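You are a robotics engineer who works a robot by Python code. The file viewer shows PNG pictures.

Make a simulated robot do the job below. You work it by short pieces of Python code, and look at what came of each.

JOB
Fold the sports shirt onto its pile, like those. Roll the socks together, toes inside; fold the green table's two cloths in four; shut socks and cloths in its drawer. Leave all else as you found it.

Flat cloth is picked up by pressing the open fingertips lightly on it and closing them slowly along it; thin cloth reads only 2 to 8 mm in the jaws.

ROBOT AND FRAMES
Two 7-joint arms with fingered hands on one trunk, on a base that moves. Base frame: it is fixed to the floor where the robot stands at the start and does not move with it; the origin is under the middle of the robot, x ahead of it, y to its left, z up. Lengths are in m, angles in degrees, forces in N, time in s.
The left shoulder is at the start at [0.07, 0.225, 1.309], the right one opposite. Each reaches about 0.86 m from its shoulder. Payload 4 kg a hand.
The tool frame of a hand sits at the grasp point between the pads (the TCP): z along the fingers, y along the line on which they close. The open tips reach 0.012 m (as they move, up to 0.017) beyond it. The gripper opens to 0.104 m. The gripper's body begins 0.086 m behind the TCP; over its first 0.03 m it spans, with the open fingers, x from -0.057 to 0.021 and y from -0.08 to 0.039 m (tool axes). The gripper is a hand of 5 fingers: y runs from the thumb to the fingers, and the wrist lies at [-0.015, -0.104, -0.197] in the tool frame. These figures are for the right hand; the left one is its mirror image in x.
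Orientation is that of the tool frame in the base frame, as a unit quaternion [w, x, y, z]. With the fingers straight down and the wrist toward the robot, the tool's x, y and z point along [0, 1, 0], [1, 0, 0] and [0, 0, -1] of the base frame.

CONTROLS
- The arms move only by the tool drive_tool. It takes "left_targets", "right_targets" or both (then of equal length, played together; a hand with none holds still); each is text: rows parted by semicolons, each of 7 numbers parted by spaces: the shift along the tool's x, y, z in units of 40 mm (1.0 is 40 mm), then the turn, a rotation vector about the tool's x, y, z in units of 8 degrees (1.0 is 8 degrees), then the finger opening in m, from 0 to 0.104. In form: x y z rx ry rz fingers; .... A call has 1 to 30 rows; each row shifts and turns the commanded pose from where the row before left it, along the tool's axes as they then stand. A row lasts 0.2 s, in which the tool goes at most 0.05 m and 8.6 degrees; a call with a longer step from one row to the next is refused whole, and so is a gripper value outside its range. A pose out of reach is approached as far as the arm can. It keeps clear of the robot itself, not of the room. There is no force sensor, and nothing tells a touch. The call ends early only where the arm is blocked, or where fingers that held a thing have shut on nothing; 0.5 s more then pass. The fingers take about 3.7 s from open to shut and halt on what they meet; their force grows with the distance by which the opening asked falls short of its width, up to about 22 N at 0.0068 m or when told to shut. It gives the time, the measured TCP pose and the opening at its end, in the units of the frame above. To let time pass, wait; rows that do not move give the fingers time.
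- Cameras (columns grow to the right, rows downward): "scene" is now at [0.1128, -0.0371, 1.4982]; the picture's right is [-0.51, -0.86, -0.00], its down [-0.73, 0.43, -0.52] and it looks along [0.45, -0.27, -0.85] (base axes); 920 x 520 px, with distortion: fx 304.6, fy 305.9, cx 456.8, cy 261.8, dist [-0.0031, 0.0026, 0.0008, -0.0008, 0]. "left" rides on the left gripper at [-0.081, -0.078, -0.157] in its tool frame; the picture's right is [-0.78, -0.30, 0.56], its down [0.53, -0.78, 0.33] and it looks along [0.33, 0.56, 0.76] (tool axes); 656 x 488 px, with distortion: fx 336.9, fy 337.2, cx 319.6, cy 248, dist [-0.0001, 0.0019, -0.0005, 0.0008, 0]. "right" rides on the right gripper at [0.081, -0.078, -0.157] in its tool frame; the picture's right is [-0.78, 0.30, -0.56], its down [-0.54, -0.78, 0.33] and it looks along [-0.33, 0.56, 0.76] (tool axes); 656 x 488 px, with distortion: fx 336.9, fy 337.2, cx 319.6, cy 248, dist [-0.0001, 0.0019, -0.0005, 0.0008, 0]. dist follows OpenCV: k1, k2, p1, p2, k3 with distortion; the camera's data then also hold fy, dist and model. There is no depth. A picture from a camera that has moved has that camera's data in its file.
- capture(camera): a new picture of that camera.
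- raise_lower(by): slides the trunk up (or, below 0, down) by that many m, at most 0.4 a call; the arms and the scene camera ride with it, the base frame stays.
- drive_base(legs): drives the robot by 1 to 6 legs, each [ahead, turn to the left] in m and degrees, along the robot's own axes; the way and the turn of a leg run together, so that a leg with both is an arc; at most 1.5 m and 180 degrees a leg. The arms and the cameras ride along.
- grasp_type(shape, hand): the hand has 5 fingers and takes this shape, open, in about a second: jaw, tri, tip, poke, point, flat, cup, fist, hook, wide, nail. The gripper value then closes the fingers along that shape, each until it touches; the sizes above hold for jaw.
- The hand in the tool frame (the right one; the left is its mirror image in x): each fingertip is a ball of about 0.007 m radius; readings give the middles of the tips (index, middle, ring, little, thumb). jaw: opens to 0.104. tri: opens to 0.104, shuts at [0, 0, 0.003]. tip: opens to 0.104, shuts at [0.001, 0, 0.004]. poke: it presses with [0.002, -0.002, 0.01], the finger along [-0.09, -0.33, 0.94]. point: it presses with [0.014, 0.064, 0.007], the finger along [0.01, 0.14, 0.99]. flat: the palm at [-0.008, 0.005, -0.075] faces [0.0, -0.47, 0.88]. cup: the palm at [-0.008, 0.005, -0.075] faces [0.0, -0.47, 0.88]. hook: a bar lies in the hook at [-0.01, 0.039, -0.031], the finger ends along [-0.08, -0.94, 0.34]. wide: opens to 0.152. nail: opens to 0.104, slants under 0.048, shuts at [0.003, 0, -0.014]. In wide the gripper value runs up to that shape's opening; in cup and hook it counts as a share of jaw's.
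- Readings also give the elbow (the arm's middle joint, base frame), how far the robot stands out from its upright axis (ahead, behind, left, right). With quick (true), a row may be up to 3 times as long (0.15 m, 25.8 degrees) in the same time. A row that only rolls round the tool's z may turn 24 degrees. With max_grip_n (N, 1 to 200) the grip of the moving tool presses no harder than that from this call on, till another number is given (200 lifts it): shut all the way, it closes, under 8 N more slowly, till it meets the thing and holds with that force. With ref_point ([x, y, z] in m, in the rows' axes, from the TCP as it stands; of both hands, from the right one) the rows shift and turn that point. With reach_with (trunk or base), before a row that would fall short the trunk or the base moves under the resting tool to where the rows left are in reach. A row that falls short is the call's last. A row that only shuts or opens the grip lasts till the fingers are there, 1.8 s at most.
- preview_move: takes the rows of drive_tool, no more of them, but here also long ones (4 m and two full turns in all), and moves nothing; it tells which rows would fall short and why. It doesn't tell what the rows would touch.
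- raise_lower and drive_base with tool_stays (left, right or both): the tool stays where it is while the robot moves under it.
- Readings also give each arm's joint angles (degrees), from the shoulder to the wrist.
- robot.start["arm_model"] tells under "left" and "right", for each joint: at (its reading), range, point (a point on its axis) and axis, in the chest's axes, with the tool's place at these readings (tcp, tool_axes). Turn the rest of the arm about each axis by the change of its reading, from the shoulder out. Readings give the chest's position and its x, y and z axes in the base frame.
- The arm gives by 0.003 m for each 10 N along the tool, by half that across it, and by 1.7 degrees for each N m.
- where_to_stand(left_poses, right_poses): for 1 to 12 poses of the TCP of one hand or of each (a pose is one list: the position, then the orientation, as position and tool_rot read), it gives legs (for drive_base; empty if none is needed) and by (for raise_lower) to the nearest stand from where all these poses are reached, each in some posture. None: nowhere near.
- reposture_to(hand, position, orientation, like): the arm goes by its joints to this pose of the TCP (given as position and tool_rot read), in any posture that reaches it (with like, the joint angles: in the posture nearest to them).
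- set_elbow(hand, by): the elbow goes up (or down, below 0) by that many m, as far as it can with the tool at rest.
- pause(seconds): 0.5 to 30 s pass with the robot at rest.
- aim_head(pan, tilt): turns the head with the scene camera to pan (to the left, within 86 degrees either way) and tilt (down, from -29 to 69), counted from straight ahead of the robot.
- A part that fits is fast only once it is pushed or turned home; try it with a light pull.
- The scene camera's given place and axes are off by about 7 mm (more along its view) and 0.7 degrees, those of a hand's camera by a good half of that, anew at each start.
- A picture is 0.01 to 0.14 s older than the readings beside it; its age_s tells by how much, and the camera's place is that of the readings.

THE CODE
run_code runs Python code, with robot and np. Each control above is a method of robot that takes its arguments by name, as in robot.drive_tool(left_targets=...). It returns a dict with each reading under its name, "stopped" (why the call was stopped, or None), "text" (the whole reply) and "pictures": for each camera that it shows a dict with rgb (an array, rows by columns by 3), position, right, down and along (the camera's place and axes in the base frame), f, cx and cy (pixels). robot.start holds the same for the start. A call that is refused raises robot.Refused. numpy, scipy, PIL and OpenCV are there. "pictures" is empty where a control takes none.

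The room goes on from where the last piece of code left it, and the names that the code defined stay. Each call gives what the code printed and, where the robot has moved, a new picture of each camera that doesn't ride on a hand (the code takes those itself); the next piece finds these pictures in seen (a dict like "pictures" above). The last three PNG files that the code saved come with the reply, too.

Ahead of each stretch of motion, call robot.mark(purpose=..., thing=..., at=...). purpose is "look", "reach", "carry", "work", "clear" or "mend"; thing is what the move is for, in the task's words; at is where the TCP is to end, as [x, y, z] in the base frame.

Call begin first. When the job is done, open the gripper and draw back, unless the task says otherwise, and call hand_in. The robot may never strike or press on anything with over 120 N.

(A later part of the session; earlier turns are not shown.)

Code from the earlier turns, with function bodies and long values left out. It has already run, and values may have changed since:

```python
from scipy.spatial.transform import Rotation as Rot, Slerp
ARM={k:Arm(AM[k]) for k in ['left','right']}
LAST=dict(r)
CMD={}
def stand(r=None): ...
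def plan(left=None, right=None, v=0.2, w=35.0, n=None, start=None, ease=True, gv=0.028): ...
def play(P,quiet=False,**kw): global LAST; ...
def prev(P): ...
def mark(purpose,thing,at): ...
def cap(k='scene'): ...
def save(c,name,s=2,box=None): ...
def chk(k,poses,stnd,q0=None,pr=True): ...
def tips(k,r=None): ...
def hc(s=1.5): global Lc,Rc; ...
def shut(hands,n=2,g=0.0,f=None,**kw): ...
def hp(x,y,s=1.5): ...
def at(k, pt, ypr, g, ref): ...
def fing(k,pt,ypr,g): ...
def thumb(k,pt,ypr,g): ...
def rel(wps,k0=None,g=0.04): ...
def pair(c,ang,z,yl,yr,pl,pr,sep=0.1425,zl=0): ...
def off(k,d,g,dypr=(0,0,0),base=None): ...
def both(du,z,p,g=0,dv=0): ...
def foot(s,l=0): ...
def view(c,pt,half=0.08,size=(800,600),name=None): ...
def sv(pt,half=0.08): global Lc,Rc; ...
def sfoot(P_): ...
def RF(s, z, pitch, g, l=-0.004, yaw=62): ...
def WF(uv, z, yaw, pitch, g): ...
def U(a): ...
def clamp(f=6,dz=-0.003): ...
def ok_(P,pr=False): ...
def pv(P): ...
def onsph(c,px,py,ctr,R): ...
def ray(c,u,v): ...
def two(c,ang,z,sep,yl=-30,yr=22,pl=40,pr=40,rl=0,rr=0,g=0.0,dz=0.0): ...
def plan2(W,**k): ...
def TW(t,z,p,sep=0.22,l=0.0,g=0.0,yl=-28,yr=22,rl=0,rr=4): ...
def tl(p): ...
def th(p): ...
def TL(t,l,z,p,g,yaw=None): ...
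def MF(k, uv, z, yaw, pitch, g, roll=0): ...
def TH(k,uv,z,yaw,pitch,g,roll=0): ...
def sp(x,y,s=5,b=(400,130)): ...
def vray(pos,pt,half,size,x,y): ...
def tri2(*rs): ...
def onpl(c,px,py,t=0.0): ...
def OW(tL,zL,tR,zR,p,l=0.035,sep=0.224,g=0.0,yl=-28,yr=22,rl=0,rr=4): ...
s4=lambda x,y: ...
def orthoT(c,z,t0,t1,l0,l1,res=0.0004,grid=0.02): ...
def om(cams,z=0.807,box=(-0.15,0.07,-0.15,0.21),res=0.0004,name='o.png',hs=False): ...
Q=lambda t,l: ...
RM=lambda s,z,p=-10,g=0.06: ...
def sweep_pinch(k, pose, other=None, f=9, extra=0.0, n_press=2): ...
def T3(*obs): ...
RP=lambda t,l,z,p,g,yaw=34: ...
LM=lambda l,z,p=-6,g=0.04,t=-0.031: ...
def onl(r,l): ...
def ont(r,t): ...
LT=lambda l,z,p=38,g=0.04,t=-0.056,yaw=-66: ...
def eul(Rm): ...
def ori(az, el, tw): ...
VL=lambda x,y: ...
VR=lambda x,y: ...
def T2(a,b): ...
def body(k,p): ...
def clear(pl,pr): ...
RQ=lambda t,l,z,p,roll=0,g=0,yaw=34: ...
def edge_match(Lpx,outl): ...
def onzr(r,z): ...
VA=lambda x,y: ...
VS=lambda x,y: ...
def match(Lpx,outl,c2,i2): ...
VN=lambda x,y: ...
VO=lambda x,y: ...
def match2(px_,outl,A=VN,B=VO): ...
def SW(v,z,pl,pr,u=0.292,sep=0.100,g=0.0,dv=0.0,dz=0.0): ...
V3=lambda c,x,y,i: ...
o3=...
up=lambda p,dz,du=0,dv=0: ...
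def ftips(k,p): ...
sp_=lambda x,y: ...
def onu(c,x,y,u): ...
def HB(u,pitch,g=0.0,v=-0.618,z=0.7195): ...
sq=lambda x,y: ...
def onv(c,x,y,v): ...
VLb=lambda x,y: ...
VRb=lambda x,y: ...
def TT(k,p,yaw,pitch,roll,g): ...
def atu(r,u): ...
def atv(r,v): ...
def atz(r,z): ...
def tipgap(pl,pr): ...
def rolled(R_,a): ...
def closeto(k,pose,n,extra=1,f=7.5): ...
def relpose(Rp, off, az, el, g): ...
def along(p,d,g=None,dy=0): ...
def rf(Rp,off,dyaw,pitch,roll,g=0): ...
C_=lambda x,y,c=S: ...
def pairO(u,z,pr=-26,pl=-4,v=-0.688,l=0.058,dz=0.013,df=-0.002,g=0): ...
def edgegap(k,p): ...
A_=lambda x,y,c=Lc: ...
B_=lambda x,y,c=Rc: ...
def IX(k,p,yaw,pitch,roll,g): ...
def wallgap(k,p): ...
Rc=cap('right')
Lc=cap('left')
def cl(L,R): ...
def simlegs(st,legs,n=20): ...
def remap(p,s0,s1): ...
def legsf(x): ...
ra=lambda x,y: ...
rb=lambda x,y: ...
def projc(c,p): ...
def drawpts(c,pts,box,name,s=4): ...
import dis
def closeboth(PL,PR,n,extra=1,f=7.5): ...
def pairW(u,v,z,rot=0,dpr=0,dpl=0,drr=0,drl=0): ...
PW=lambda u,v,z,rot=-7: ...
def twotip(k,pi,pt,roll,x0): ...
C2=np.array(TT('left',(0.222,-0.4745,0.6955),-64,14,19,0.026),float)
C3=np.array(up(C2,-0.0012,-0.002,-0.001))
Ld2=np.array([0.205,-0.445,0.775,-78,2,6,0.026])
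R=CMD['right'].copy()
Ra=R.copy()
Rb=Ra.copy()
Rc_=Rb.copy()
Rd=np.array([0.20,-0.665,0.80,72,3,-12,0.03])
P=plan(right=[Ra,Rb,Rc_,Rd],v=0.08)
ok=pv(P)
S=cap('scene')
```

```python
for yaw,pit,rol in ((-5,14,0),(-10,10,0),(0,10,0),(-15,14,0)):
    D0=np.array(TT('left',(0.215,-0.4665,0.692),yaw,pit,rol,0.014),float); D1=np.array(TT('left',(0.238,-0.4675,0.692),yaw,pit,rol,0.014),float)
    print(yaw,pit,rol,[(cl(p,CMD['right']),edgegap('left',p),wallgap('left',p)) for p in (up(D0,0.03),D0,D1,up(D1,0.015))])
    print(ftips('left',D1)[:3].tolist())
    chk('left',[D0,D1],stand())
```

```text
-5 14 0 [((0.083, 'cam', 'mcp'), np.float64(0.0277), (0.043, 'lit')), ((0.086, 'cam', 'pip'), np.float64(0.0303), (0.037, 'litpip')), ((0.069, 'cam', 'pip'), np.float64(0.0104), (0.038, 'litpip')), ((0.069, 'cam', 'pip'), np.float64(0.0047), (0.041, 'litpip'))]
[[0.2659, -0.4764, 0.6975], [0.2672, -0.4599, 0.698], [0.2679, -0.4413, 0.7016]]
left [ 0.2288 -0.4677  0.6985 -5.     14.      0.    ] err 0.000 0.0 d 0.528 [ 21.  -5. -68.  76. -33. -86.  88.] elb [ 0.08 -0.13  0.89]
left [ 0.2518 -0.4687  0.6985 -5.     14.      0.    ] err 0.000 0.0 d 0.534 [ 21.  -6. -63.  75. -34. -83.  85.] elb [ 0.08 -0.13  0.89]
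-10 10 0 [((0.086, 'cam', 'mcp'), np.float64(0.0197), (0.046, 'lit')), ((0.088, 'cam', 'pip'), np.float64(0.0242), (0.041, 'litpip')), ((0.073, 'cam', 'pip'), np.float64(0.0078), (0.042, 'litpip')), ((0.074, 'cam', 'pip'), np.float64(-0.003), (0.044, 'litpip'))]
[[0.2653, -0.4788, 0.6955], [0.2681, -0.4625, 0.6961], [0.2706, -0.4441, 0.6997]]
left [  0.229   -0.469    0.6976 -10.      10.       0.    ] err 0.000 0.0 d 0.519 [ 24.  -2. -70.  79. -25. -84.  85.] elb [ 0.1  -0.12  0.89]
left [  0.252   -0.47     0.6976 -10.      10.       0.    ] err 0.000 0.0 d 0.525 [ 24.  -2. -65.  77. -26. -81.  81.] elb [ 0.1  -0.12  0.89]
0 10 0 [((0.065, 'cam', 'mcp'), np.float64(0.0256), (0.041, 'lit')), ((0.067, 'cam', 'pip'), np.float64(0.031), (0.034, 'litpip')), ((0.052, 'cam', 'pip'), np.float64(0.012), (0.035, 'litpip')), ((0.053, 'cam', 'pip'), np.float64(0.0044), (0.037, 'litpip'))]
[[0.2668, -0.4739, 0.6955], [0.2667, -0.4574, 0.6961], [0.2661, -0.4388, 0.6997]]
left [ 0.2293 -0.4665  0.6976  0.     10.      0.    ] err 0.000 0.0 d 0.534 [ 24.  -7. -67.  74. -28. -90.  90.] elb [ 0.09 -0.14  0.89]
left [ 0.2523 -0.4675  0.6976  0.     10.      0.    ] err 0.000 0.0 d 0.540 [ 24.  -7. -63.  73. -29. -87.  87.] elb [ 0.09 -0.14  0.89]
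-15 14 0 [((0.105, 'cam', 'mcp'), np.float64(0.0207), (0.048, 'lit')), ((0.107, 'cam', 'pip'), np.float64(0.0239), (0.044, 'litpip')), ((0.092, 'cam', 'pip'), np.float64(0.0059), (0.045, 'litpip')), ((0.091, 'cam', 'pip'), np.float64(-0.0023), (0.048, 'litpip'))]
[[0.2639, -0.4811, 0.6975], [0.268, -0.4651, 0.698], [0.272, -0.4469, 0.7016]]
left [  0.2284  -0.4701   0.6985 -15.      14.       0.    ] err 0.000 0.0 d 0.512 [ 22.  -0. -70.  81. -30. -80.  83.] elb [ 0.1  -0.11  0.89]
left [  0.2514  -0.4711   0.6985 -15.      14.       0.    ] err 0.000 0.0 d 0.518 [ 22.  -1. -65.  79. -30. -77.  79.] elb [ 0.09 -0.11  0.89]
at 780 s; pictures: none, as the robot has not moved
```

```python
D0=np.array(TT('left',(0.215,-0.4655,0.692),-5,14,0,0.014),float); D1=np.array(TT('left',(0.238,-0.4665,0.692),-5,14,0,0.014),float)
mark('mend','white cloth',D0[:3])
mid=np.array([0.21,-0.465,0.745,-25,12,0,0.016])
print(edgegap('left',mid),wallgap('left',mid),cl(mid,CMD['right']))
P=plan(left=[mid,up(D0,0.015),D0],v=0.08,w=45); ok=pv(P); print(ok)
if ok: play(P)
print(tips('left')[[0,4]])
hc(); view(Lc,(0.22,-0.47,0.69),0.05,(900,700),name='a.png')
```

```text
0.0302 (0.049, 'lit') (0.125, 'mcp', 'pip')
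True
t 783.4 stopped None stand [ -0.1727  -0.21     1.1865 -24.3135] out [0.57, 0.27, 0.31, 0.55]
  left [ 0.2285 -0.4686  0.7001 -4.8754 13.9494 -0.0854  0.016 ] err [-0.0003 -0.0019  0.0016] q [33.9, -2.1, -83.9, 76.7, -16.6, -92.5, 99.8] elb [ 0.141 -0.14   0.915]
  right [  0.1999  -0.6642   0.7997  71.9634   3.1371 -11.9933   0.0297] err [-0.0001  0.0008 -0.0003] q [90.2, 52.3, -127.7, 82.4, -27.8, 40.2, 67.3] elb [-0.11  -0.762  1.175]
[[ 0.2428 -0.4757  0.6996]
 [ 0.2165 -0.4678  0.6955]]
at 783 s; pictures: scene, h.png, a.png
```

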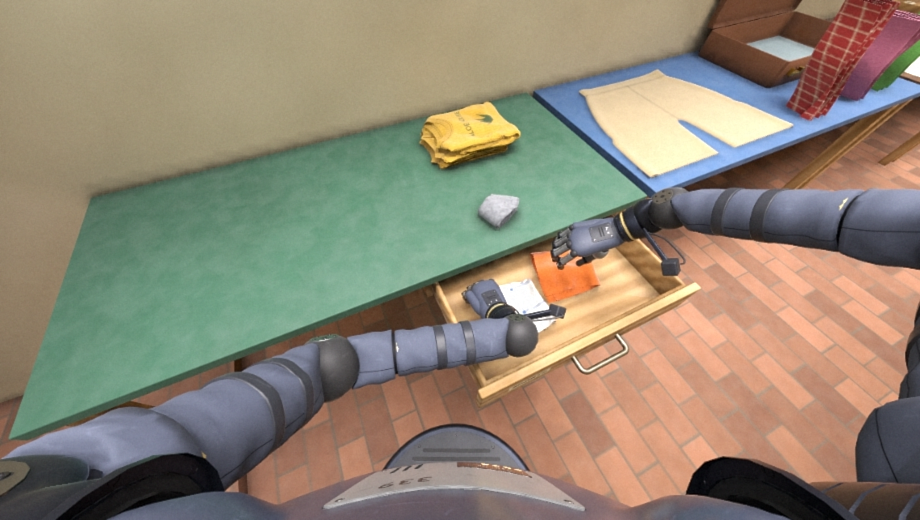

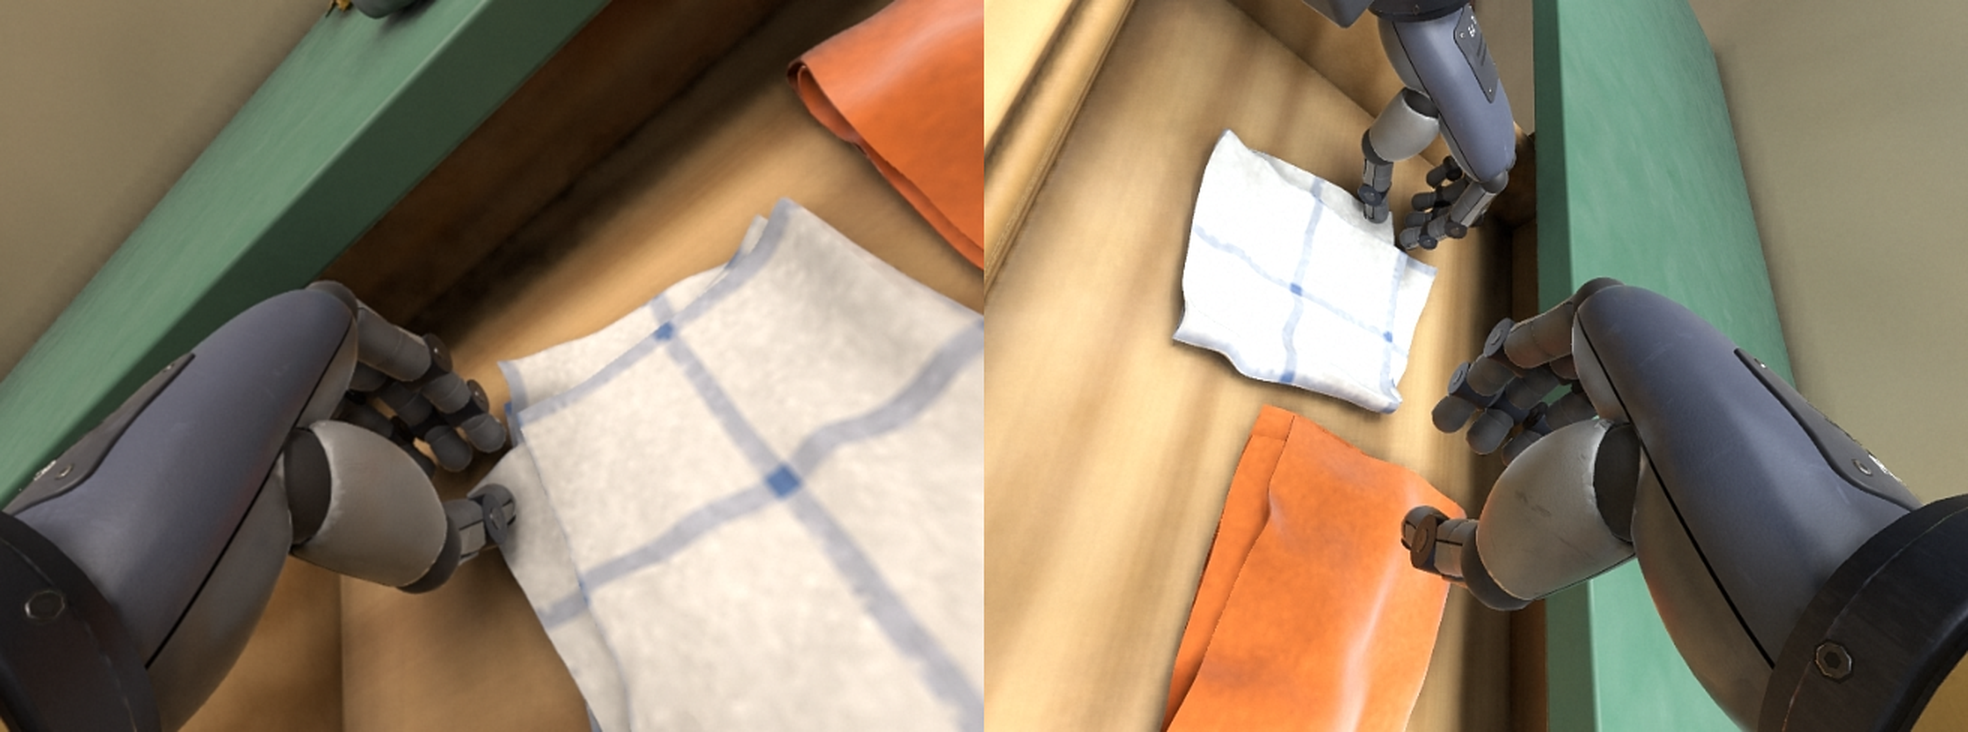

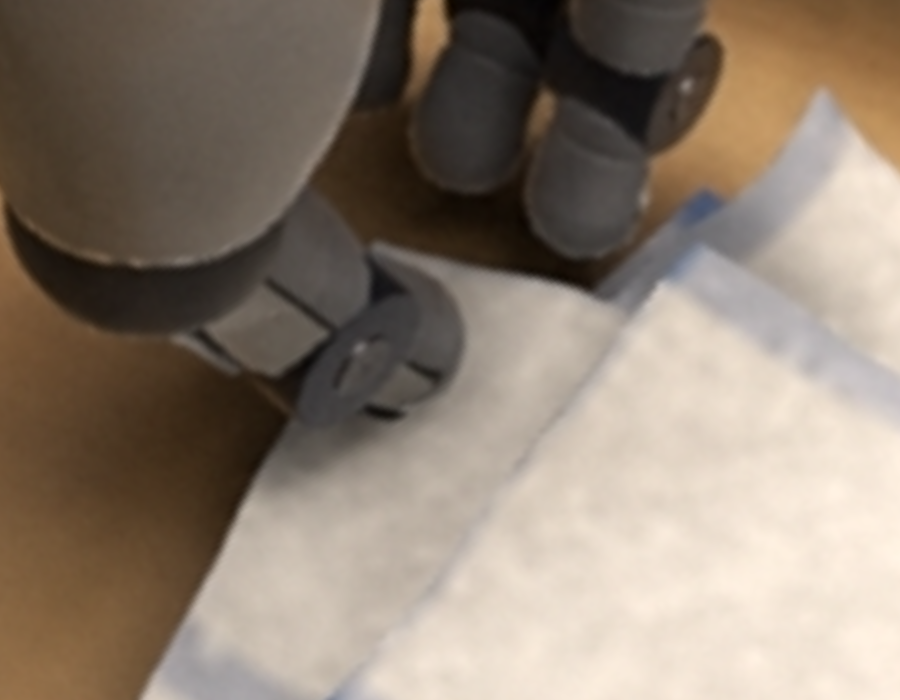

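```python
play(plan(left=[up(D1,-0.0005)],v=0.015))
print(tips('left')[[0,4]])
hc(); view(Lc,(0.22,-0.47,0.69),0.05,(900,700),name='a.png'); o3(0.69,(0.06,0.30,-0.66,-0.42),cams=(Lc,Rc))
```

```text
t 785.7 stopped None stand [ -0.173   -0.21     1.1872 -24.32  ] out [0.57, 0.27, 0.31, 0.55]
  left [ 0.2505 -0.4698  0.701  -4.9656 13.9406 -0.0744  0.0157] err [-0.0013 -0.0021  0.003 ] q [36.4, -1.3, -83.9, 75.1, -14.1, -90.1, 99.9] elb [ 0.153 -0.14   0.923]
  right [  0.1997  -0.6643   0.8     71.9667   3.1392 -12.1073   0.0297] err [-0.0003  0.0007 -0.    ] q [90.1, 52.3, -127.6, 82.3, -27.8, 40.2, 67.3] elb [-0.109 -0.762  1.175]
[[ 0.2648 -0.4768  0.7005]
 [ 0.2367 -0.4695  0.6943]]
at 786 s; pictures: scene, h.png, a.png, o.png
```

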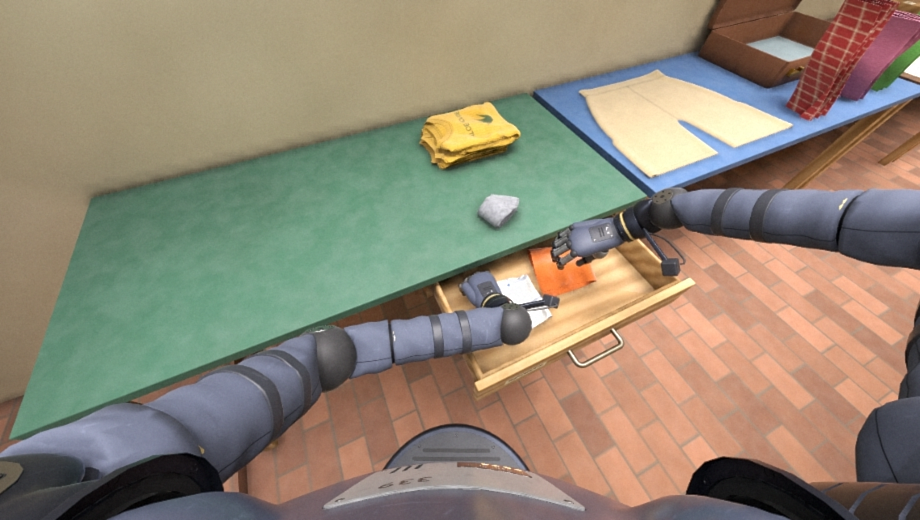

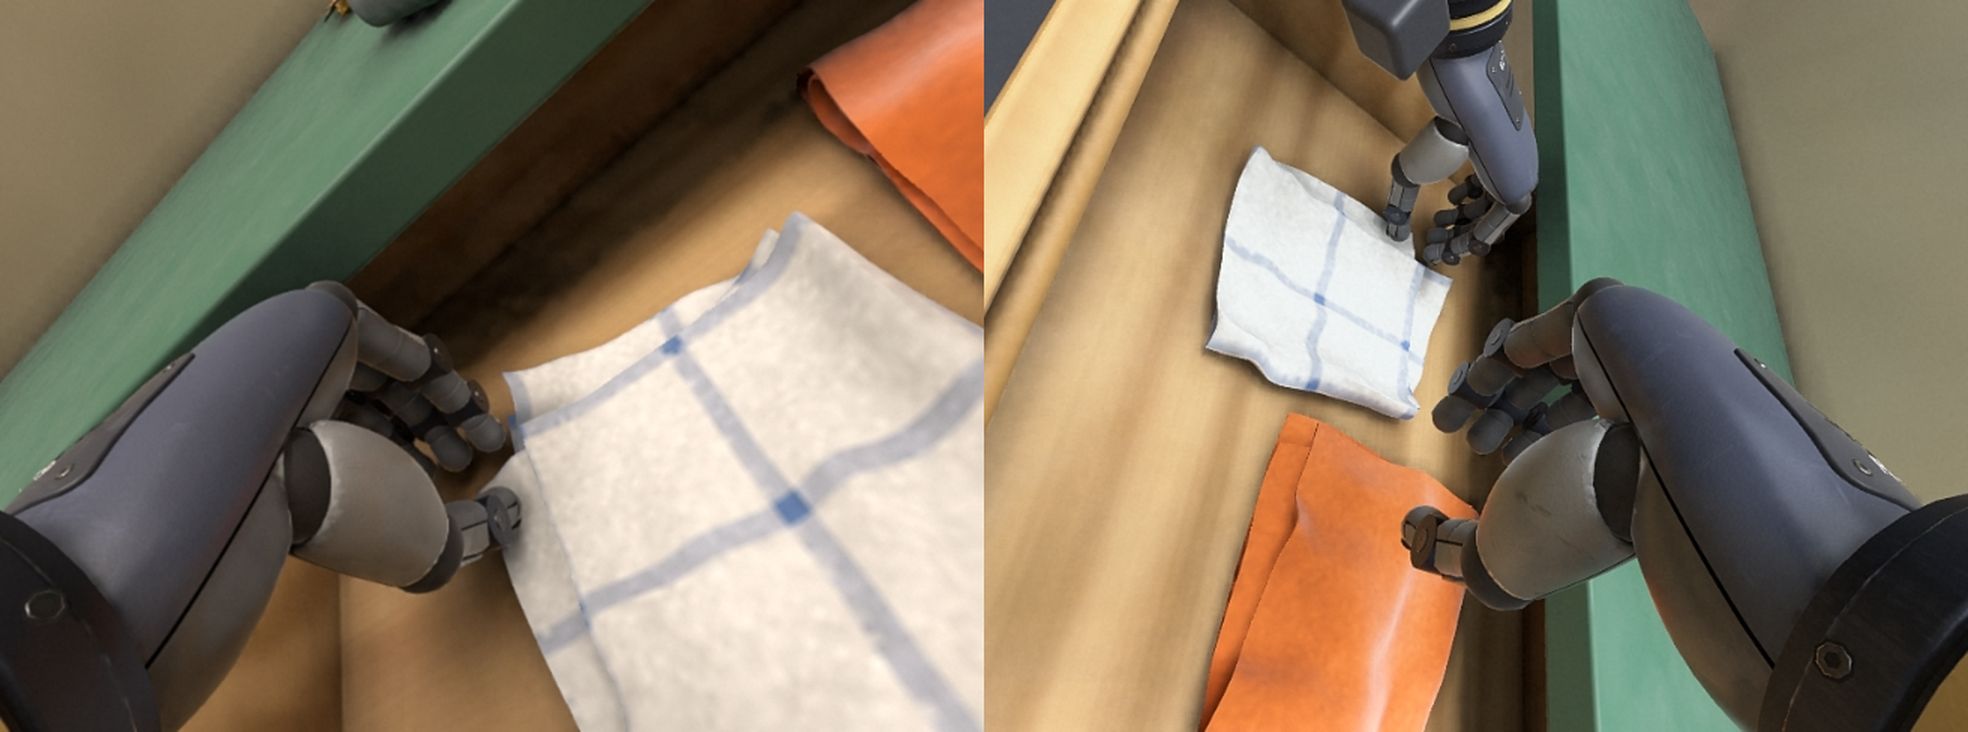

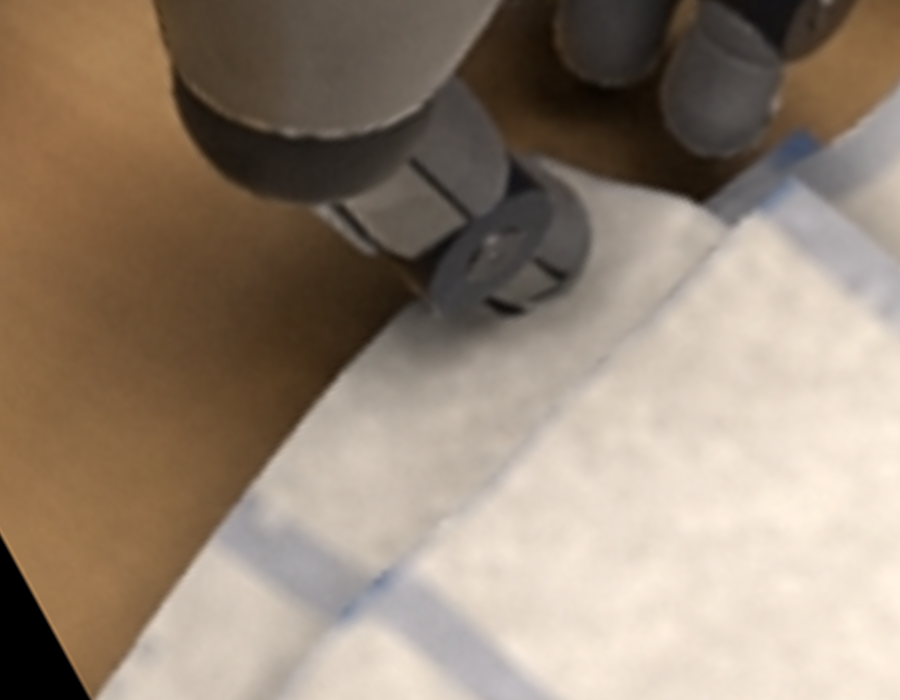

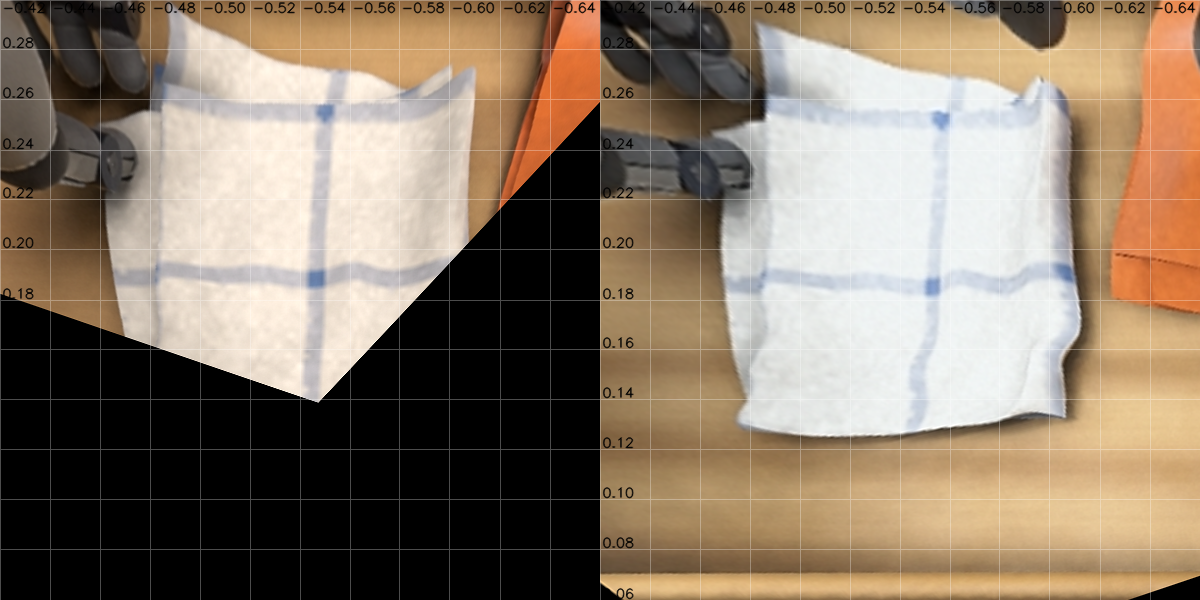

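```python
mark('clear','white cloth',(0.21,-0.42,0.80))
E1=np.array([0.205,-0.43,0.80,-40,8,0,0.03])
for p in (up(D1,0.012,-0.004),up(D1,0.035,-0.025),E1): print(edgegap('left',p),wallgap('left',p))
P=plan(left=[up(D1,0.012,-0.004),up(D1,0.035,-0.025),E1],v=0.1); ok=pv(P); print(ok)
if ok: play(P)
hc(); S=cap('scene'); o3(0.69,(0.06,0.32,-0.66,-0.42),cams=(Lc,S,Rc))
```

```text
0.0088 (0.039, 'litpip')
0.0297 (0.043, 'lit')
0.0397 (0.05, 'th')
True
t 788.4 stopped None stand [ -0.1719  -0.2104   1.1875 -24.3135] out [0.57, 0.27, 0.37, 0.55]
  left [  0.205   -0.4304   0.7994 -40.0608   7.9848  -0.0945   0.0287] err [ 0.     -0.0004 -0.0006] q [44.5, 19.2, -85.0, 112.9, 3.2, -82.7, 74.1] elb [ 0.226 -0.045  0.962]
  right [  0.2004  -0.6645   0.7994  71.9634   3.1371 -11.9933   0.0297] err [ 0.0004  0.0005 -0.0006] q [90.0, 52.3, -127.6, 82.3, -27.8, 40.2, 67.2] elb [-0.109 -0.762  1.175]
at 788 s; pictures: scene, h.png, o.png
```

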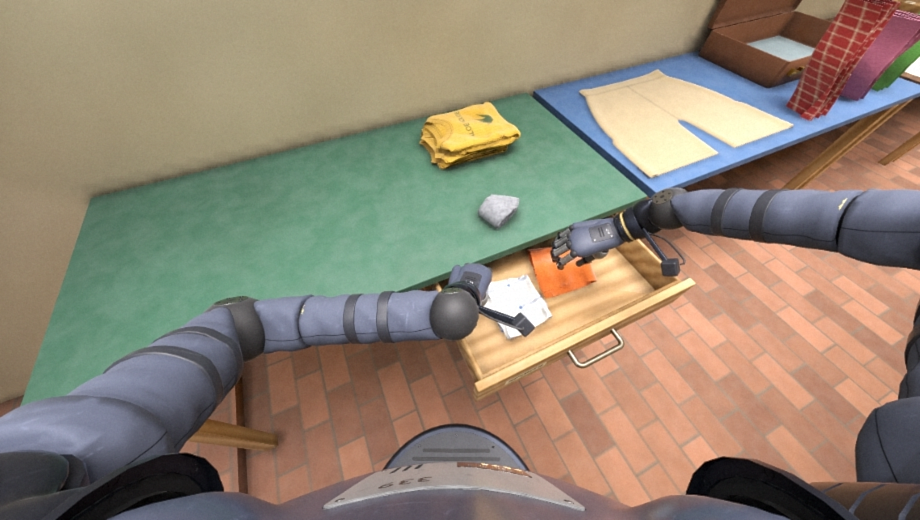

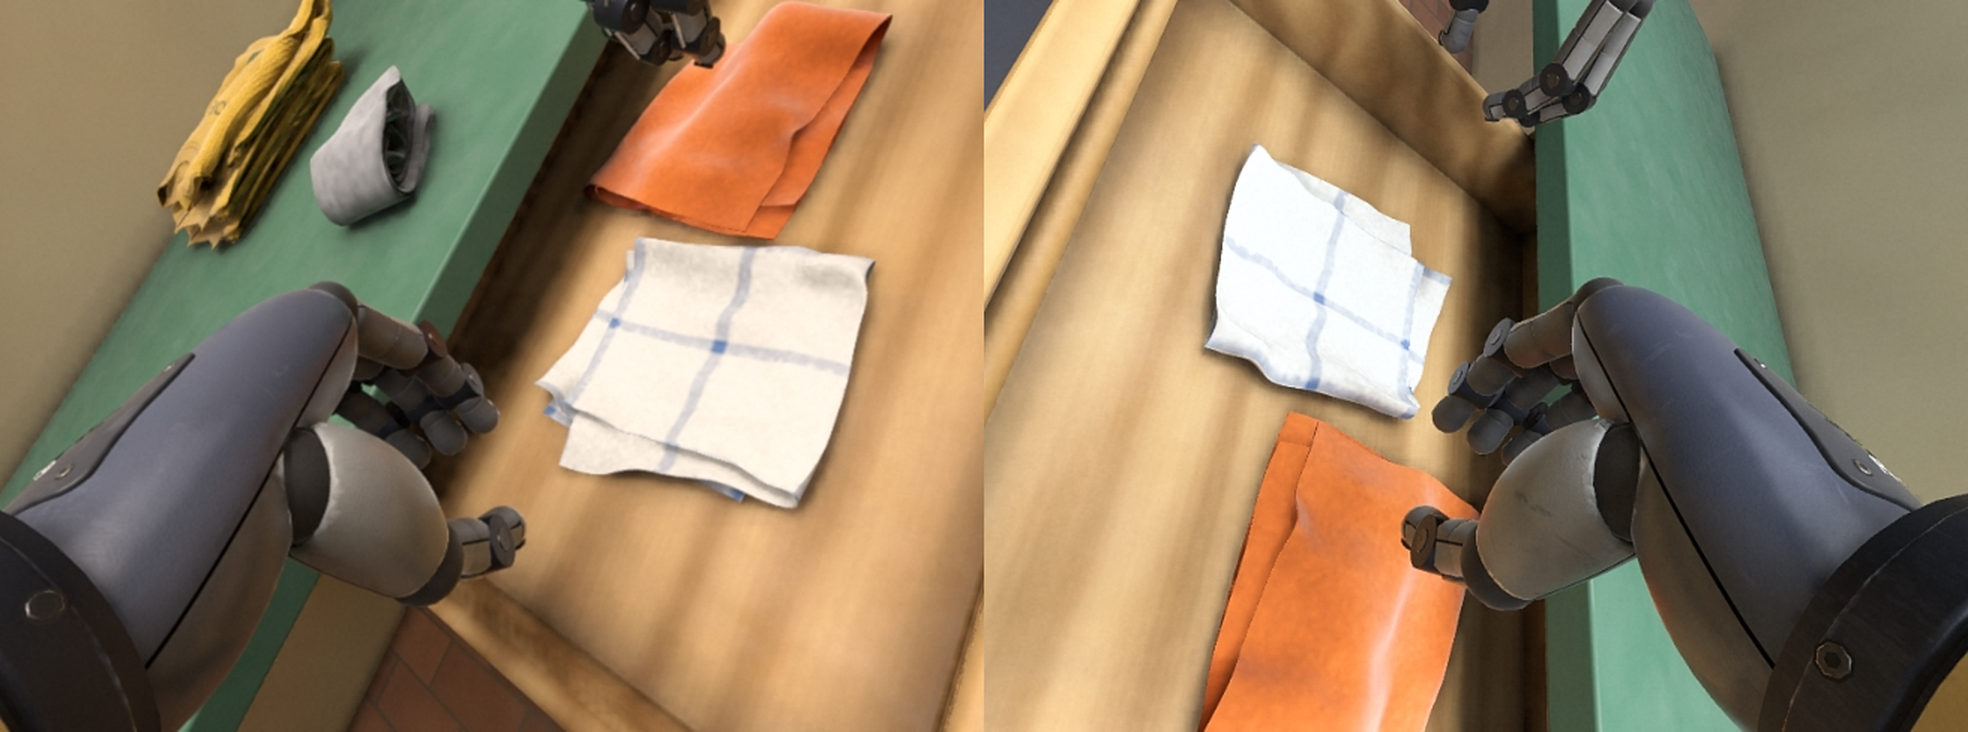

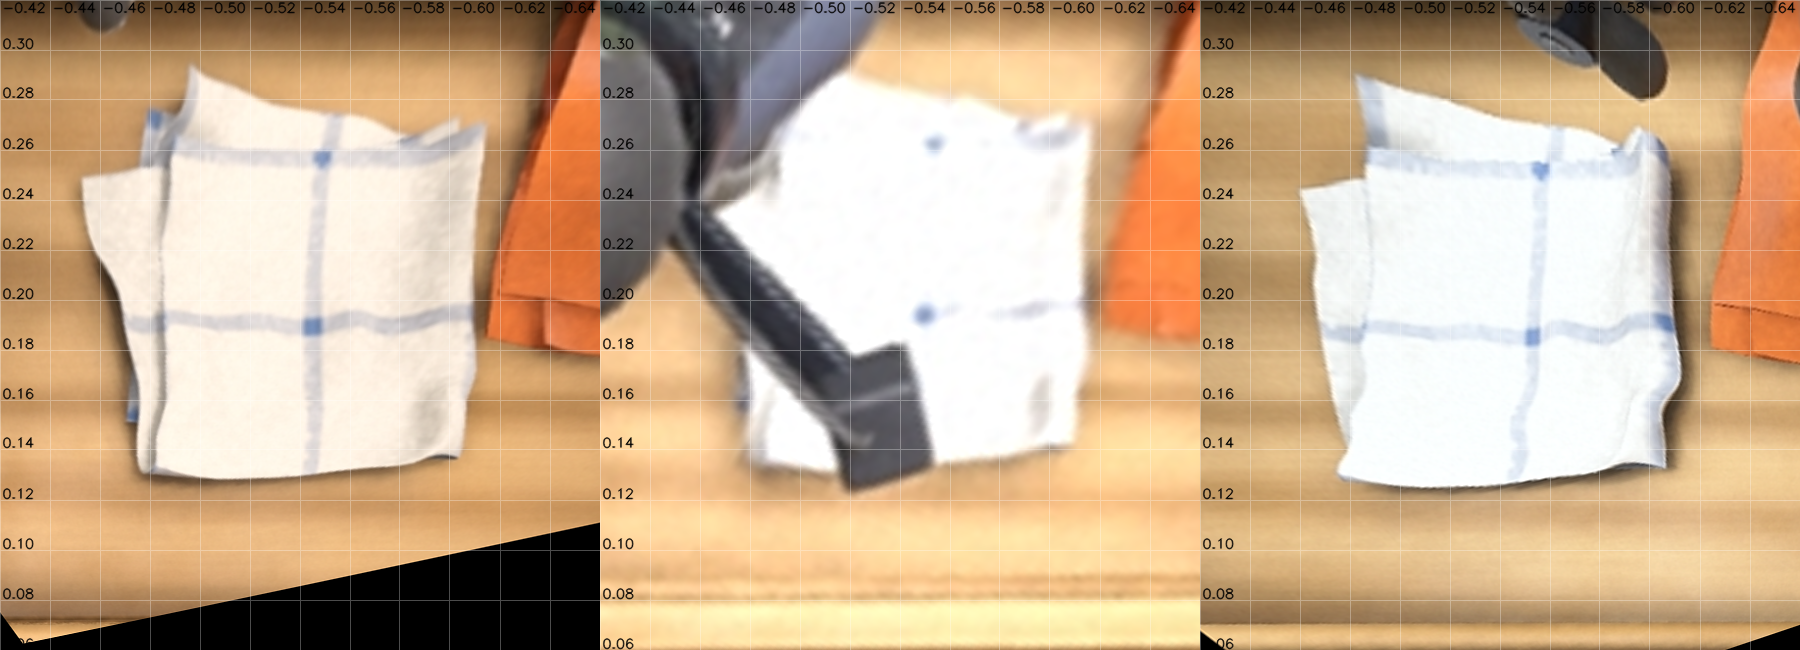

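```python
view(Lc,(0.40,-0.59,0.82),0.08,(900,700),name='a.png')
view(S,(0.405,-0.59,0.82),0.08,(900,700),name='b.png')
o3(0.825,(0.31,0.51,-0.69,-0.49),cams=(Lc,S))
print(Lc['position'],S['position'])
```

```text
[ 0.0774 -0.4291  0.9436] [-0.0562 -0.2624  1.3814]
at 788 s; pictures: a.png, b.png, o.png
```

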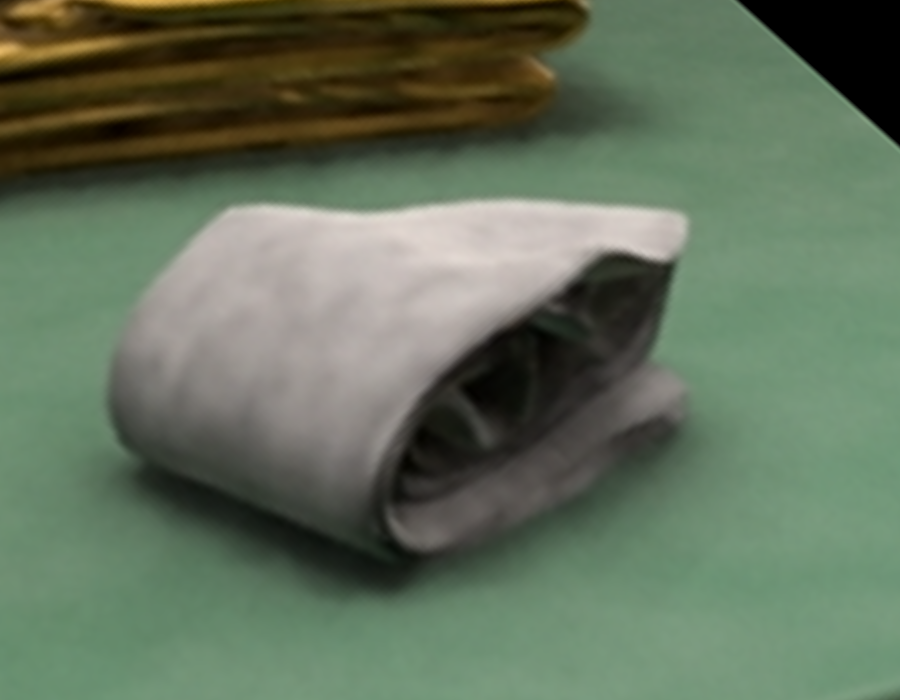

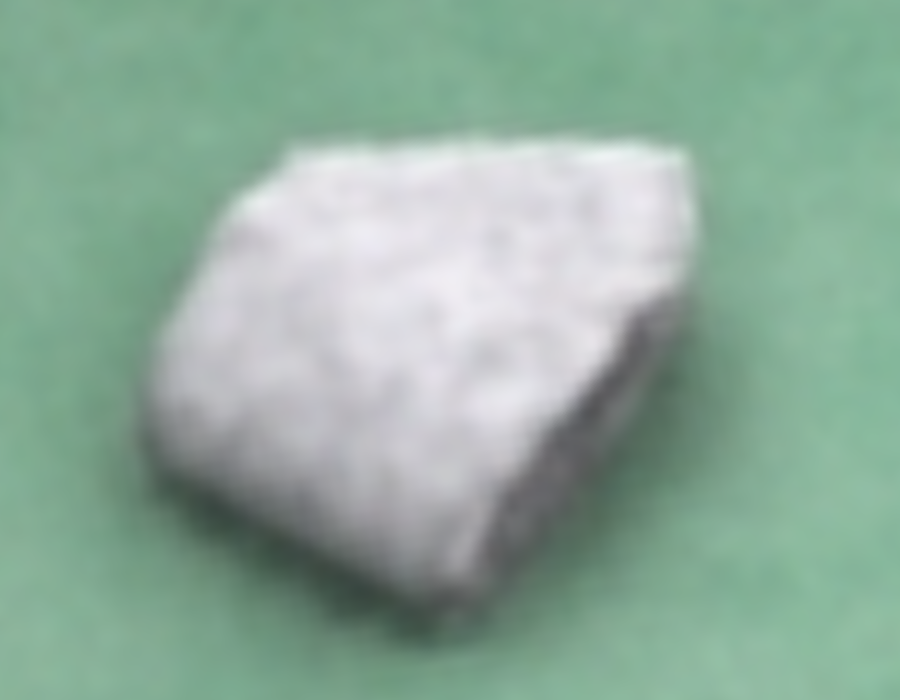

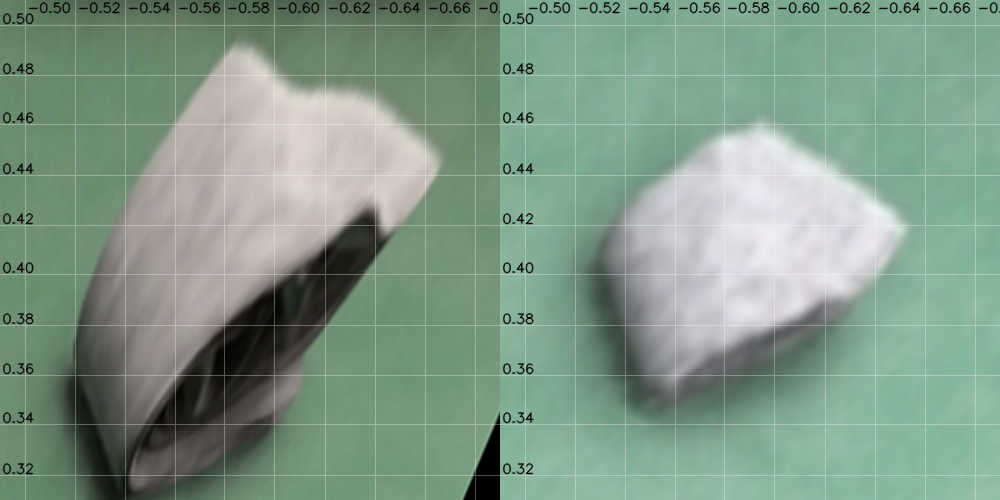

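```python
Lw=np.array([0.20,-0.27,0.90,-48,12,0,0.05])
Rm=np.array([0.28,-0.64,0.90,10,6,-5,0.07])
Rs=np.array([0.392,-0.585,0.905,-66,3,0,0.104])
P=plan(left=[np.array([0.20,-0.36,0.86,-44,10,0,0.04]),Lw],right=[Rm,Rs],v=0.2,w=42)
print(pv(P), P['right'].shape)
st=stand()
chk('right',[Rm,Rs,up(Rs,-0.09),[0.25,-0.75,0.90,-20,3,0,0.04],[0.21,-0.84,0.80,5,3,0,0.04],[0.18,-0.84,0.70,5,3,0,0.04]],st)
print([cl(l,r) for l,r in zip(P['left'][::3],P['right'][::3])])
print([edgegap('right',r) for r in P['right'][::2]])
```

```text
['left hand would fall short: row 16, 17, 18 (row 16: joint 4 at its end (1 is at the shoulder); short by 0.011 m and 0.0 degrees; the last pose is in reach with the trunk moved by 0.05 m; with reach_with the robot looks for a place', 'right hand would fall short: row 8, 9, 10, 11, 12, 13, 14, 15, 16, 17, 18, 19 (row 8: joint 3, 7 at its end (1 is at the shoulder); short by 0.013 m and 8.0 degrees; another posture of the arm reaches the last pose; with reach_wit']
False (19, 7)
right [ 0.28 -0.64  0.9  10.    6.   -5.  ] err 0.000 0.0 d 0.430 [  95.   53. -116.  103.   60.  -30.   33.] elb [-0.11 -0.76  1.2 ]
right [  0.392  -0.585   0.905 -66.      3.      0.   ] err 0.000 0.0 d 0.542 [ 82.  15. -93.  72.  44. -90. 102.] elb [ 0.06 -0.64  1.14]
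right [  0.392  -0.585   0.815 -66.      3.      0.   ] err 0.000 0.0 d 0.564 [ 68.  12. -87.  64.  31. -85. 100.] elb [ 0.06 -0.62  1.07]
right [  0.25  -0.75   0.9  -20.     3.     0.  ] err 0.000 0.0 d 0.450 [ 68.  62. -78.  98.  53. -52.  42.] elb [-0.17 -0.77  1.13]
right [ 0.21 -0.84  0.8   5.    3.    0.  ] err 0.000 0.0 d 0.552 [ 50.  59. -63.  68.  98. -40. -36.] elb [-0.18 -0.75  1.08]
right [ 0.18 -0.84  0.7   5.    3.    0.  ] err 0.000 0.0 d 0.580 [ 33.  51. -46.  58.  97. -38. -52.] elb [-0.18 -0.72  1.01]
[(0.149, 'pip', 'pip'), (0.169, 'pip', 'pip'), (0.187, 'cam', 'cam'), (0.159, 'mcp', 'cam'), (0.163, 'mcp', 'cam'), (0.198, 'mcp', 'wrist'), (0.206, 'pip', 'wrist')]
[np.float64(0.0462), np.float64(0.0581), np.float64(0.0655), np.float64(0.0828), np.float64(0.0914), np.float64(0.0911), np.float64(0.0871), np.float64(0.0879), np.float64(0.0891), np.float64(0.0899)]
at 788 s; pictures: scene
```

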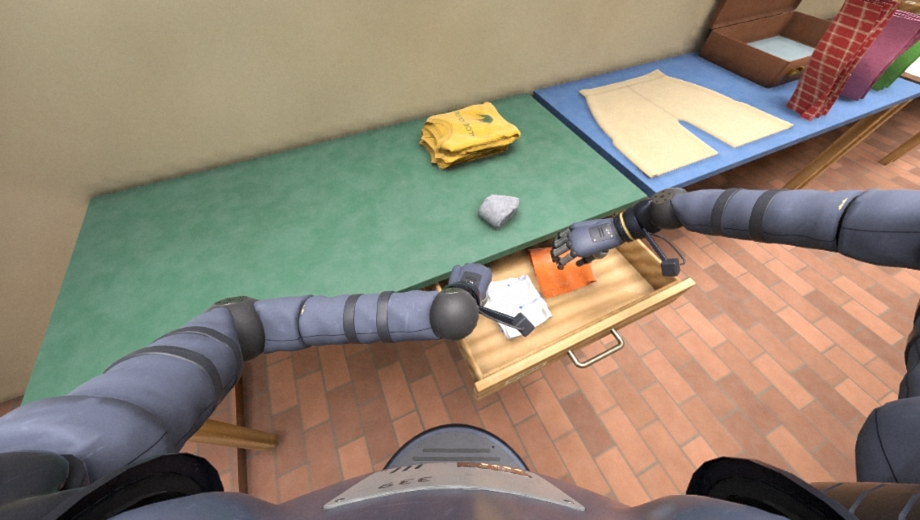

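```python
A_=ARM['right'] if isinstance(ARM,dict) else ARM
print(type(A_),[m for m in dir(A_) if not m.startswith('__')])
import inspect
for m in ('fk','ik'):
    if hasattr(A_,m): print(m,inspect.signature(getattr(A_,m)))
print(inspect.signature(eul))
dis.dis(chk)
```

```text
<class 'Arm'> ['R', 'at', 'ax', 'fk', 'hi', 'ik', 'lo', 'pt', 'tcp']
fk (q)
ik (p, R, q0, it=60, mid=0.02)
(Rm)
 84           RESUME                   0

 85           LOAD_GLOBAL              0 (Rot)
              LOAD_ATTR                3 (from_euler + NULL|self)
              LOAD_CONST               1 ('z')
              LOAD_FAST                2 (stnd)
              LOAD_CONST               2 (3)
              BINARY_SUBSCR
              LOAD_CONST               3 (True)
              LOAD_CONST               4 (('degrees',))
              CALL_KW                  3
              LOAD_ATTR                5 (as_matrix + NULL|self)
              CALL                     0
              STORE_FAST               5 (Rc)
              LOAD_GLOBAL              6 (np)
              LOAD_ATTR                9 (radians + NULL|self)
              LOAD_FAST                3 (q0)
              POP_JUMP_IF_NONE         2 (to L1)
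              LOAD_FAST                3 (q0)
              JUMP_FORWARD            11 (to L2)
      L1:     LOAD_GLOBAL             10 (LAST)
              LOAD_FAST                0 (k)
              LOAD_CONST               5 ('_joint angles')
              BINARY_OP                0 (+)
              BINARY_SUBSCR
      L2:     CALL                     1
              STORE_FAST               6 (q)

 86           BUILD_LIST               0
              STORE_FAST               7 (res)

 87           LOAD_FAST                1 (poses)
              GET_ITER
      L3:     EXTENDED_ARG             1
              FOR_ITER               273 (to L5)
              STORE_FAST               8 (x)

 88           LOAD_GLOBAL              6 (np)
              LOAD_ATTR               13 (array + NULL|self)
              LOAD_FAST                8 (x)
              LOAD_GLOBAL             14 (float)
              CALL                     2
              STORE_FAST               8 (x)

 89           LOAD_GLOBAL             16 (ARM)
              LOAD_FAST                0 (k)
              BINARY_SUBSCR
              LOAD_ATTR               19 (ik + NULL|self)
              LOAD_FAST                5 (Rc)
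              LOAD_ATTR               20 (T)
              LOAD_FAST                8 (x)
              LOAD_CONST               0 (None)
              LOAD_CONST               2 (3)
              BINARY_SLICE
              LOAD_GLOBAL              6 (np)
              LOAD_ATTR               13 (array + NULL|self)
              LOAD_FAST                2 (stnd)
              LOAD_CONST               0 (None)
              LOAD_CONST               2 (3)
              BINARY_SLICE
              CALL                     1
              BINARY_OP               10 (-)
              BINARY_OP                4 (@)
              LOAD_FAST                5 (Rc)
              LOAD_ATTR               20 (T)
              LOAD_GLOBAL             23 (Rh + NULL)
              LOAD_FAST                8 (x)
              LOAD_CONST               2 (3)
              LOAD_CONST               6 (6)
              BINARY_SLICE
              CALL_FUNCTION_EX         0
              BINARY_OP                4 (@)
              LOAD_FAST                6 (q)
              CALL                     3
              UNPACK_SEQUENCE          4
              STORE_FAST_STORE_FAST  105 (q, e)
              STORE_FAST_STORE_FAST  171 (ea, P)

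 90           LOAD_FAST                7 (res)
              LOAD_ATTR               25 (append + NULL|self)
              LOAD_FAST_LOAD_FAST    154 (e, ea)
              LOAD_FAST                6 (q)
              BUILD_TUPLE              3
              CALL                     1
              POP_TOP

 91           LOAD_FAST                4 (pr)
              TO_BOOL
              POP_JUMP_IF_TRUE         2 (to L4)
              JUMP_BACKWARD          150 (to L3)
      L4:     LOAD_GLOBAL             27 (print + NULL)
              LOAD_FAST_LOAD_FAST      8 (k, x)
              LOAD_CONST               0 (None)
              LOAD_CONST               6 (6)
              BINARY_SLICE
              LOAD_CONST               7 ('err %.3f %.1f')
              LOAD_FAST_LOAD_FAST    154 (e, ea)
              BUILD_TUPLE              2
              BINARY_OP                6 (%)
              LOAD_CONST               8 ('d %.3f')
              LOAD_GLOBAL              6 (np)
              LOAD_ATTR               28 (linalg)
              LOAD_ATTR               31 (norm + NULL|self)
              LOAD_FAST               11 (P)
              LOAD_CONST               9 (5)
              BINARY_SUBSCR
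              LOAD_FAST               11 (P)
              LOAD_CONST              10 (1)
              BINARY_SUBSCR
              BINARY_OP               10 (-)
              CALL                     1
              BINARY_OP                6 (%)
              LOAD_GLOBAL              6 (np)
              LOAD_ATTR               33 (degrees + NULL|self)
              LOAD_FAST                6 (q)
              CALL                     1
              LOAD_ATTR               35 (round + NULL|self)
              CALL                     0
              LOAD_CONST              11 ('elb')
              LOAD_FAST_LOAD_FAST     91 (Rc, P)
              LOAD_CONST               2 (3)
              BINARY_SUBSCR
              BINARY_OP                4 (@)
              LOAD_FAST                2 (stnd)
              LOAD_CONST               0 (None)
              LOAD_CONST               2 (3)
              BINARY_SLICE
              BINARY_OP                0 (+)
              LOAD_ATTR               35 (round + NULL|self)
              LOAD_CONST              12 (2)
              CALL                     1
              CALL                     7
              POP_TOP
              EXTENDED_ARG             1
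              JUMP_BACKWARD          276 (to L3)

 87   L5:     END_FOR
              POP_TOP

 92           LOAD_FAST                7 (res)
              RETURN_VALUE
at 788 s; pictures: none, as the robot has not moved
```

```python
def fkpose(k,qdeg,st):
    out=ARM[k].fk(np.radians(qdeg)); Rc3=Rot.from_euler('z',st[3],degrees=True).as_matrix()
    return out,Rc3
out,Rc3=fkpose('right',LAST['right_joint angles'],st); print([np.shape(o) for o in out])
def fkp(k,qdeg,st):
    out,Rc3=fkpose(k,qdeg,st); return np.r_[Rc3@out[0]+st[:3],eul(Rc3@out[1])]
print(fkp('right',LAST['right_joint angles'],st))
q0=np.array(LAST['right_joint angles']); q1=np.array([80,15,-90,72,42,-90,100.])
for t in np.linspace(0,1,9):
    p=fkp('right',q0+(q1-q0)*t,st); print(round(t,2),p,edgegap('right',np.r_[p,0.05]))
```

```text
[(3,), (3, 3), (7, 3), (7, 3)]
[  0.2005  -0.664    0.7997  72.0813   3.1333 -12.0288]
0.0 [  0.2005  -0.664    0.7997  72.0813   3.1333 -12.0288] 0.0437
0.12 [  0.2934  -0.6519   0.8311  56.8826   9.6162 -19.3282] 0.0192
0.25 [  0.3683  -0.647    0.8673  40.8117  17.9855 -21.7112] 0.0454
0.38 [  0.4224  -0.6476   0.8997  22.7602  25.6011 -18.6641] 0.0739
0.5 [  0.4551  -0.65     0.9218   2.2989  29.7035 -10.9837] 0.0939
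0.62 [  0.4671  -0.6487   0.9304 -18.6932  28.4205  -1.8841] 0.1031
0.75 [  0.4601  -0.6383   0.9269 -37.2412  22.0518   4.3505] 0.1027
0.88 [  0.436   -0.6152   0.9165 -52.2869  12.7078   5.3922] 0.0974
1.0 [  0.3973  -0.5792   0.9077 -64.6531   2.8871   0.969 ] 0.094
at 788 s; pictures: none, as the robot has not moved
```

```python
Lw=np.array([0.29,-0.26,0.89,-50,12,0,0.05])
RW=[np.array(x,float) for x in ([0.24,-0.66,0.865,58,12,-18,0.04],[0.31,-0.65,0.90,35,22,-18,0.055],[0.37,-0.63,0.92,0,24,-8,0.075],[0.39,-0.60,0.915,-38,14,0,0.095],Rs)]
P=plan(left=[np.array([0.225,-0.37,0.865,-44,10,0,0.04]),Lw],right=RW,v=0.2,w=42)
ok=pv(P); print(ok, P['right'].shape)
print(min(cl(l,r)[0] for l,r in zip(P['left'],P['right'])), min(edgegap('right',r) for r in P['right']),min(edgegap('left',r) for r in P['left']))
```

```text
Traceback (most recent call last):
  File "code338", line 3, in <module>
    P=plan(left=[np.array([0.225,-0.37,0.865,-44,10,0,0.04]),Lw],right=RW,v=0.2,w=42)
  File "code8", line 40, in plan
    assert len(a)==m
           ^^^^^^^^^
AssertionError
at 788 s; pictures: none, as the robot has not moved
```

```python
Lm=np.array([0.225,-0.37,0.865,-44,10,0,0.04])
LW=[(CMD['left']+Lm)/2+[0,0,0.01,0,0,0,0],Lm,(Lm+Lw)/2+[0,0,0.005,0,0,0,0],Lw*0.9+Lm*0.1,Lw]
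P=plan(left=LW,right=RW,v=0.2,w=42)
ok=pv(P); print(ok, P['right'].shape)
print(min(cl(l,r)[0] for l,r in zip(P['left'],P['right'])), min(edgegap('right',r) for r in P['right']),min(edgegap('left',r) for r in P['left']))
if ok:
    mark('reach','socks',Rs[:3]); play(P)
    hc(); S=cap('scene')
```

```text
True (20, 7)
0.152 0.0498 0.0413
t 792.9 stopped None stand [ -0.1718  -0.2103   1.1868 -24.3135] out [0.72, 0.27, 0.57, 0.36]
  left [  0.2908  -0.2606   0.8884 -49.7532  11.7609   0.1323   0.0486] err [ 0.0008 -0.0006 -0.0016] q [50.9, 62.1, -76.3, 135.5, 21.9, -56.9, 59.5] elb [0.224 0.168 1.082]
  right [  0.393   -0.5843   0.9039 -66.0862   2.8289   0.0797   0.1028] err [ 0.001   0.0007 -0.0011] q [93.0, 12.5, -112.4, 71.6, 60.1, -80.2, 109.1] elb [ 0.074 -0.627  1.196]
at 793 s; pictures: scene, h.png
```

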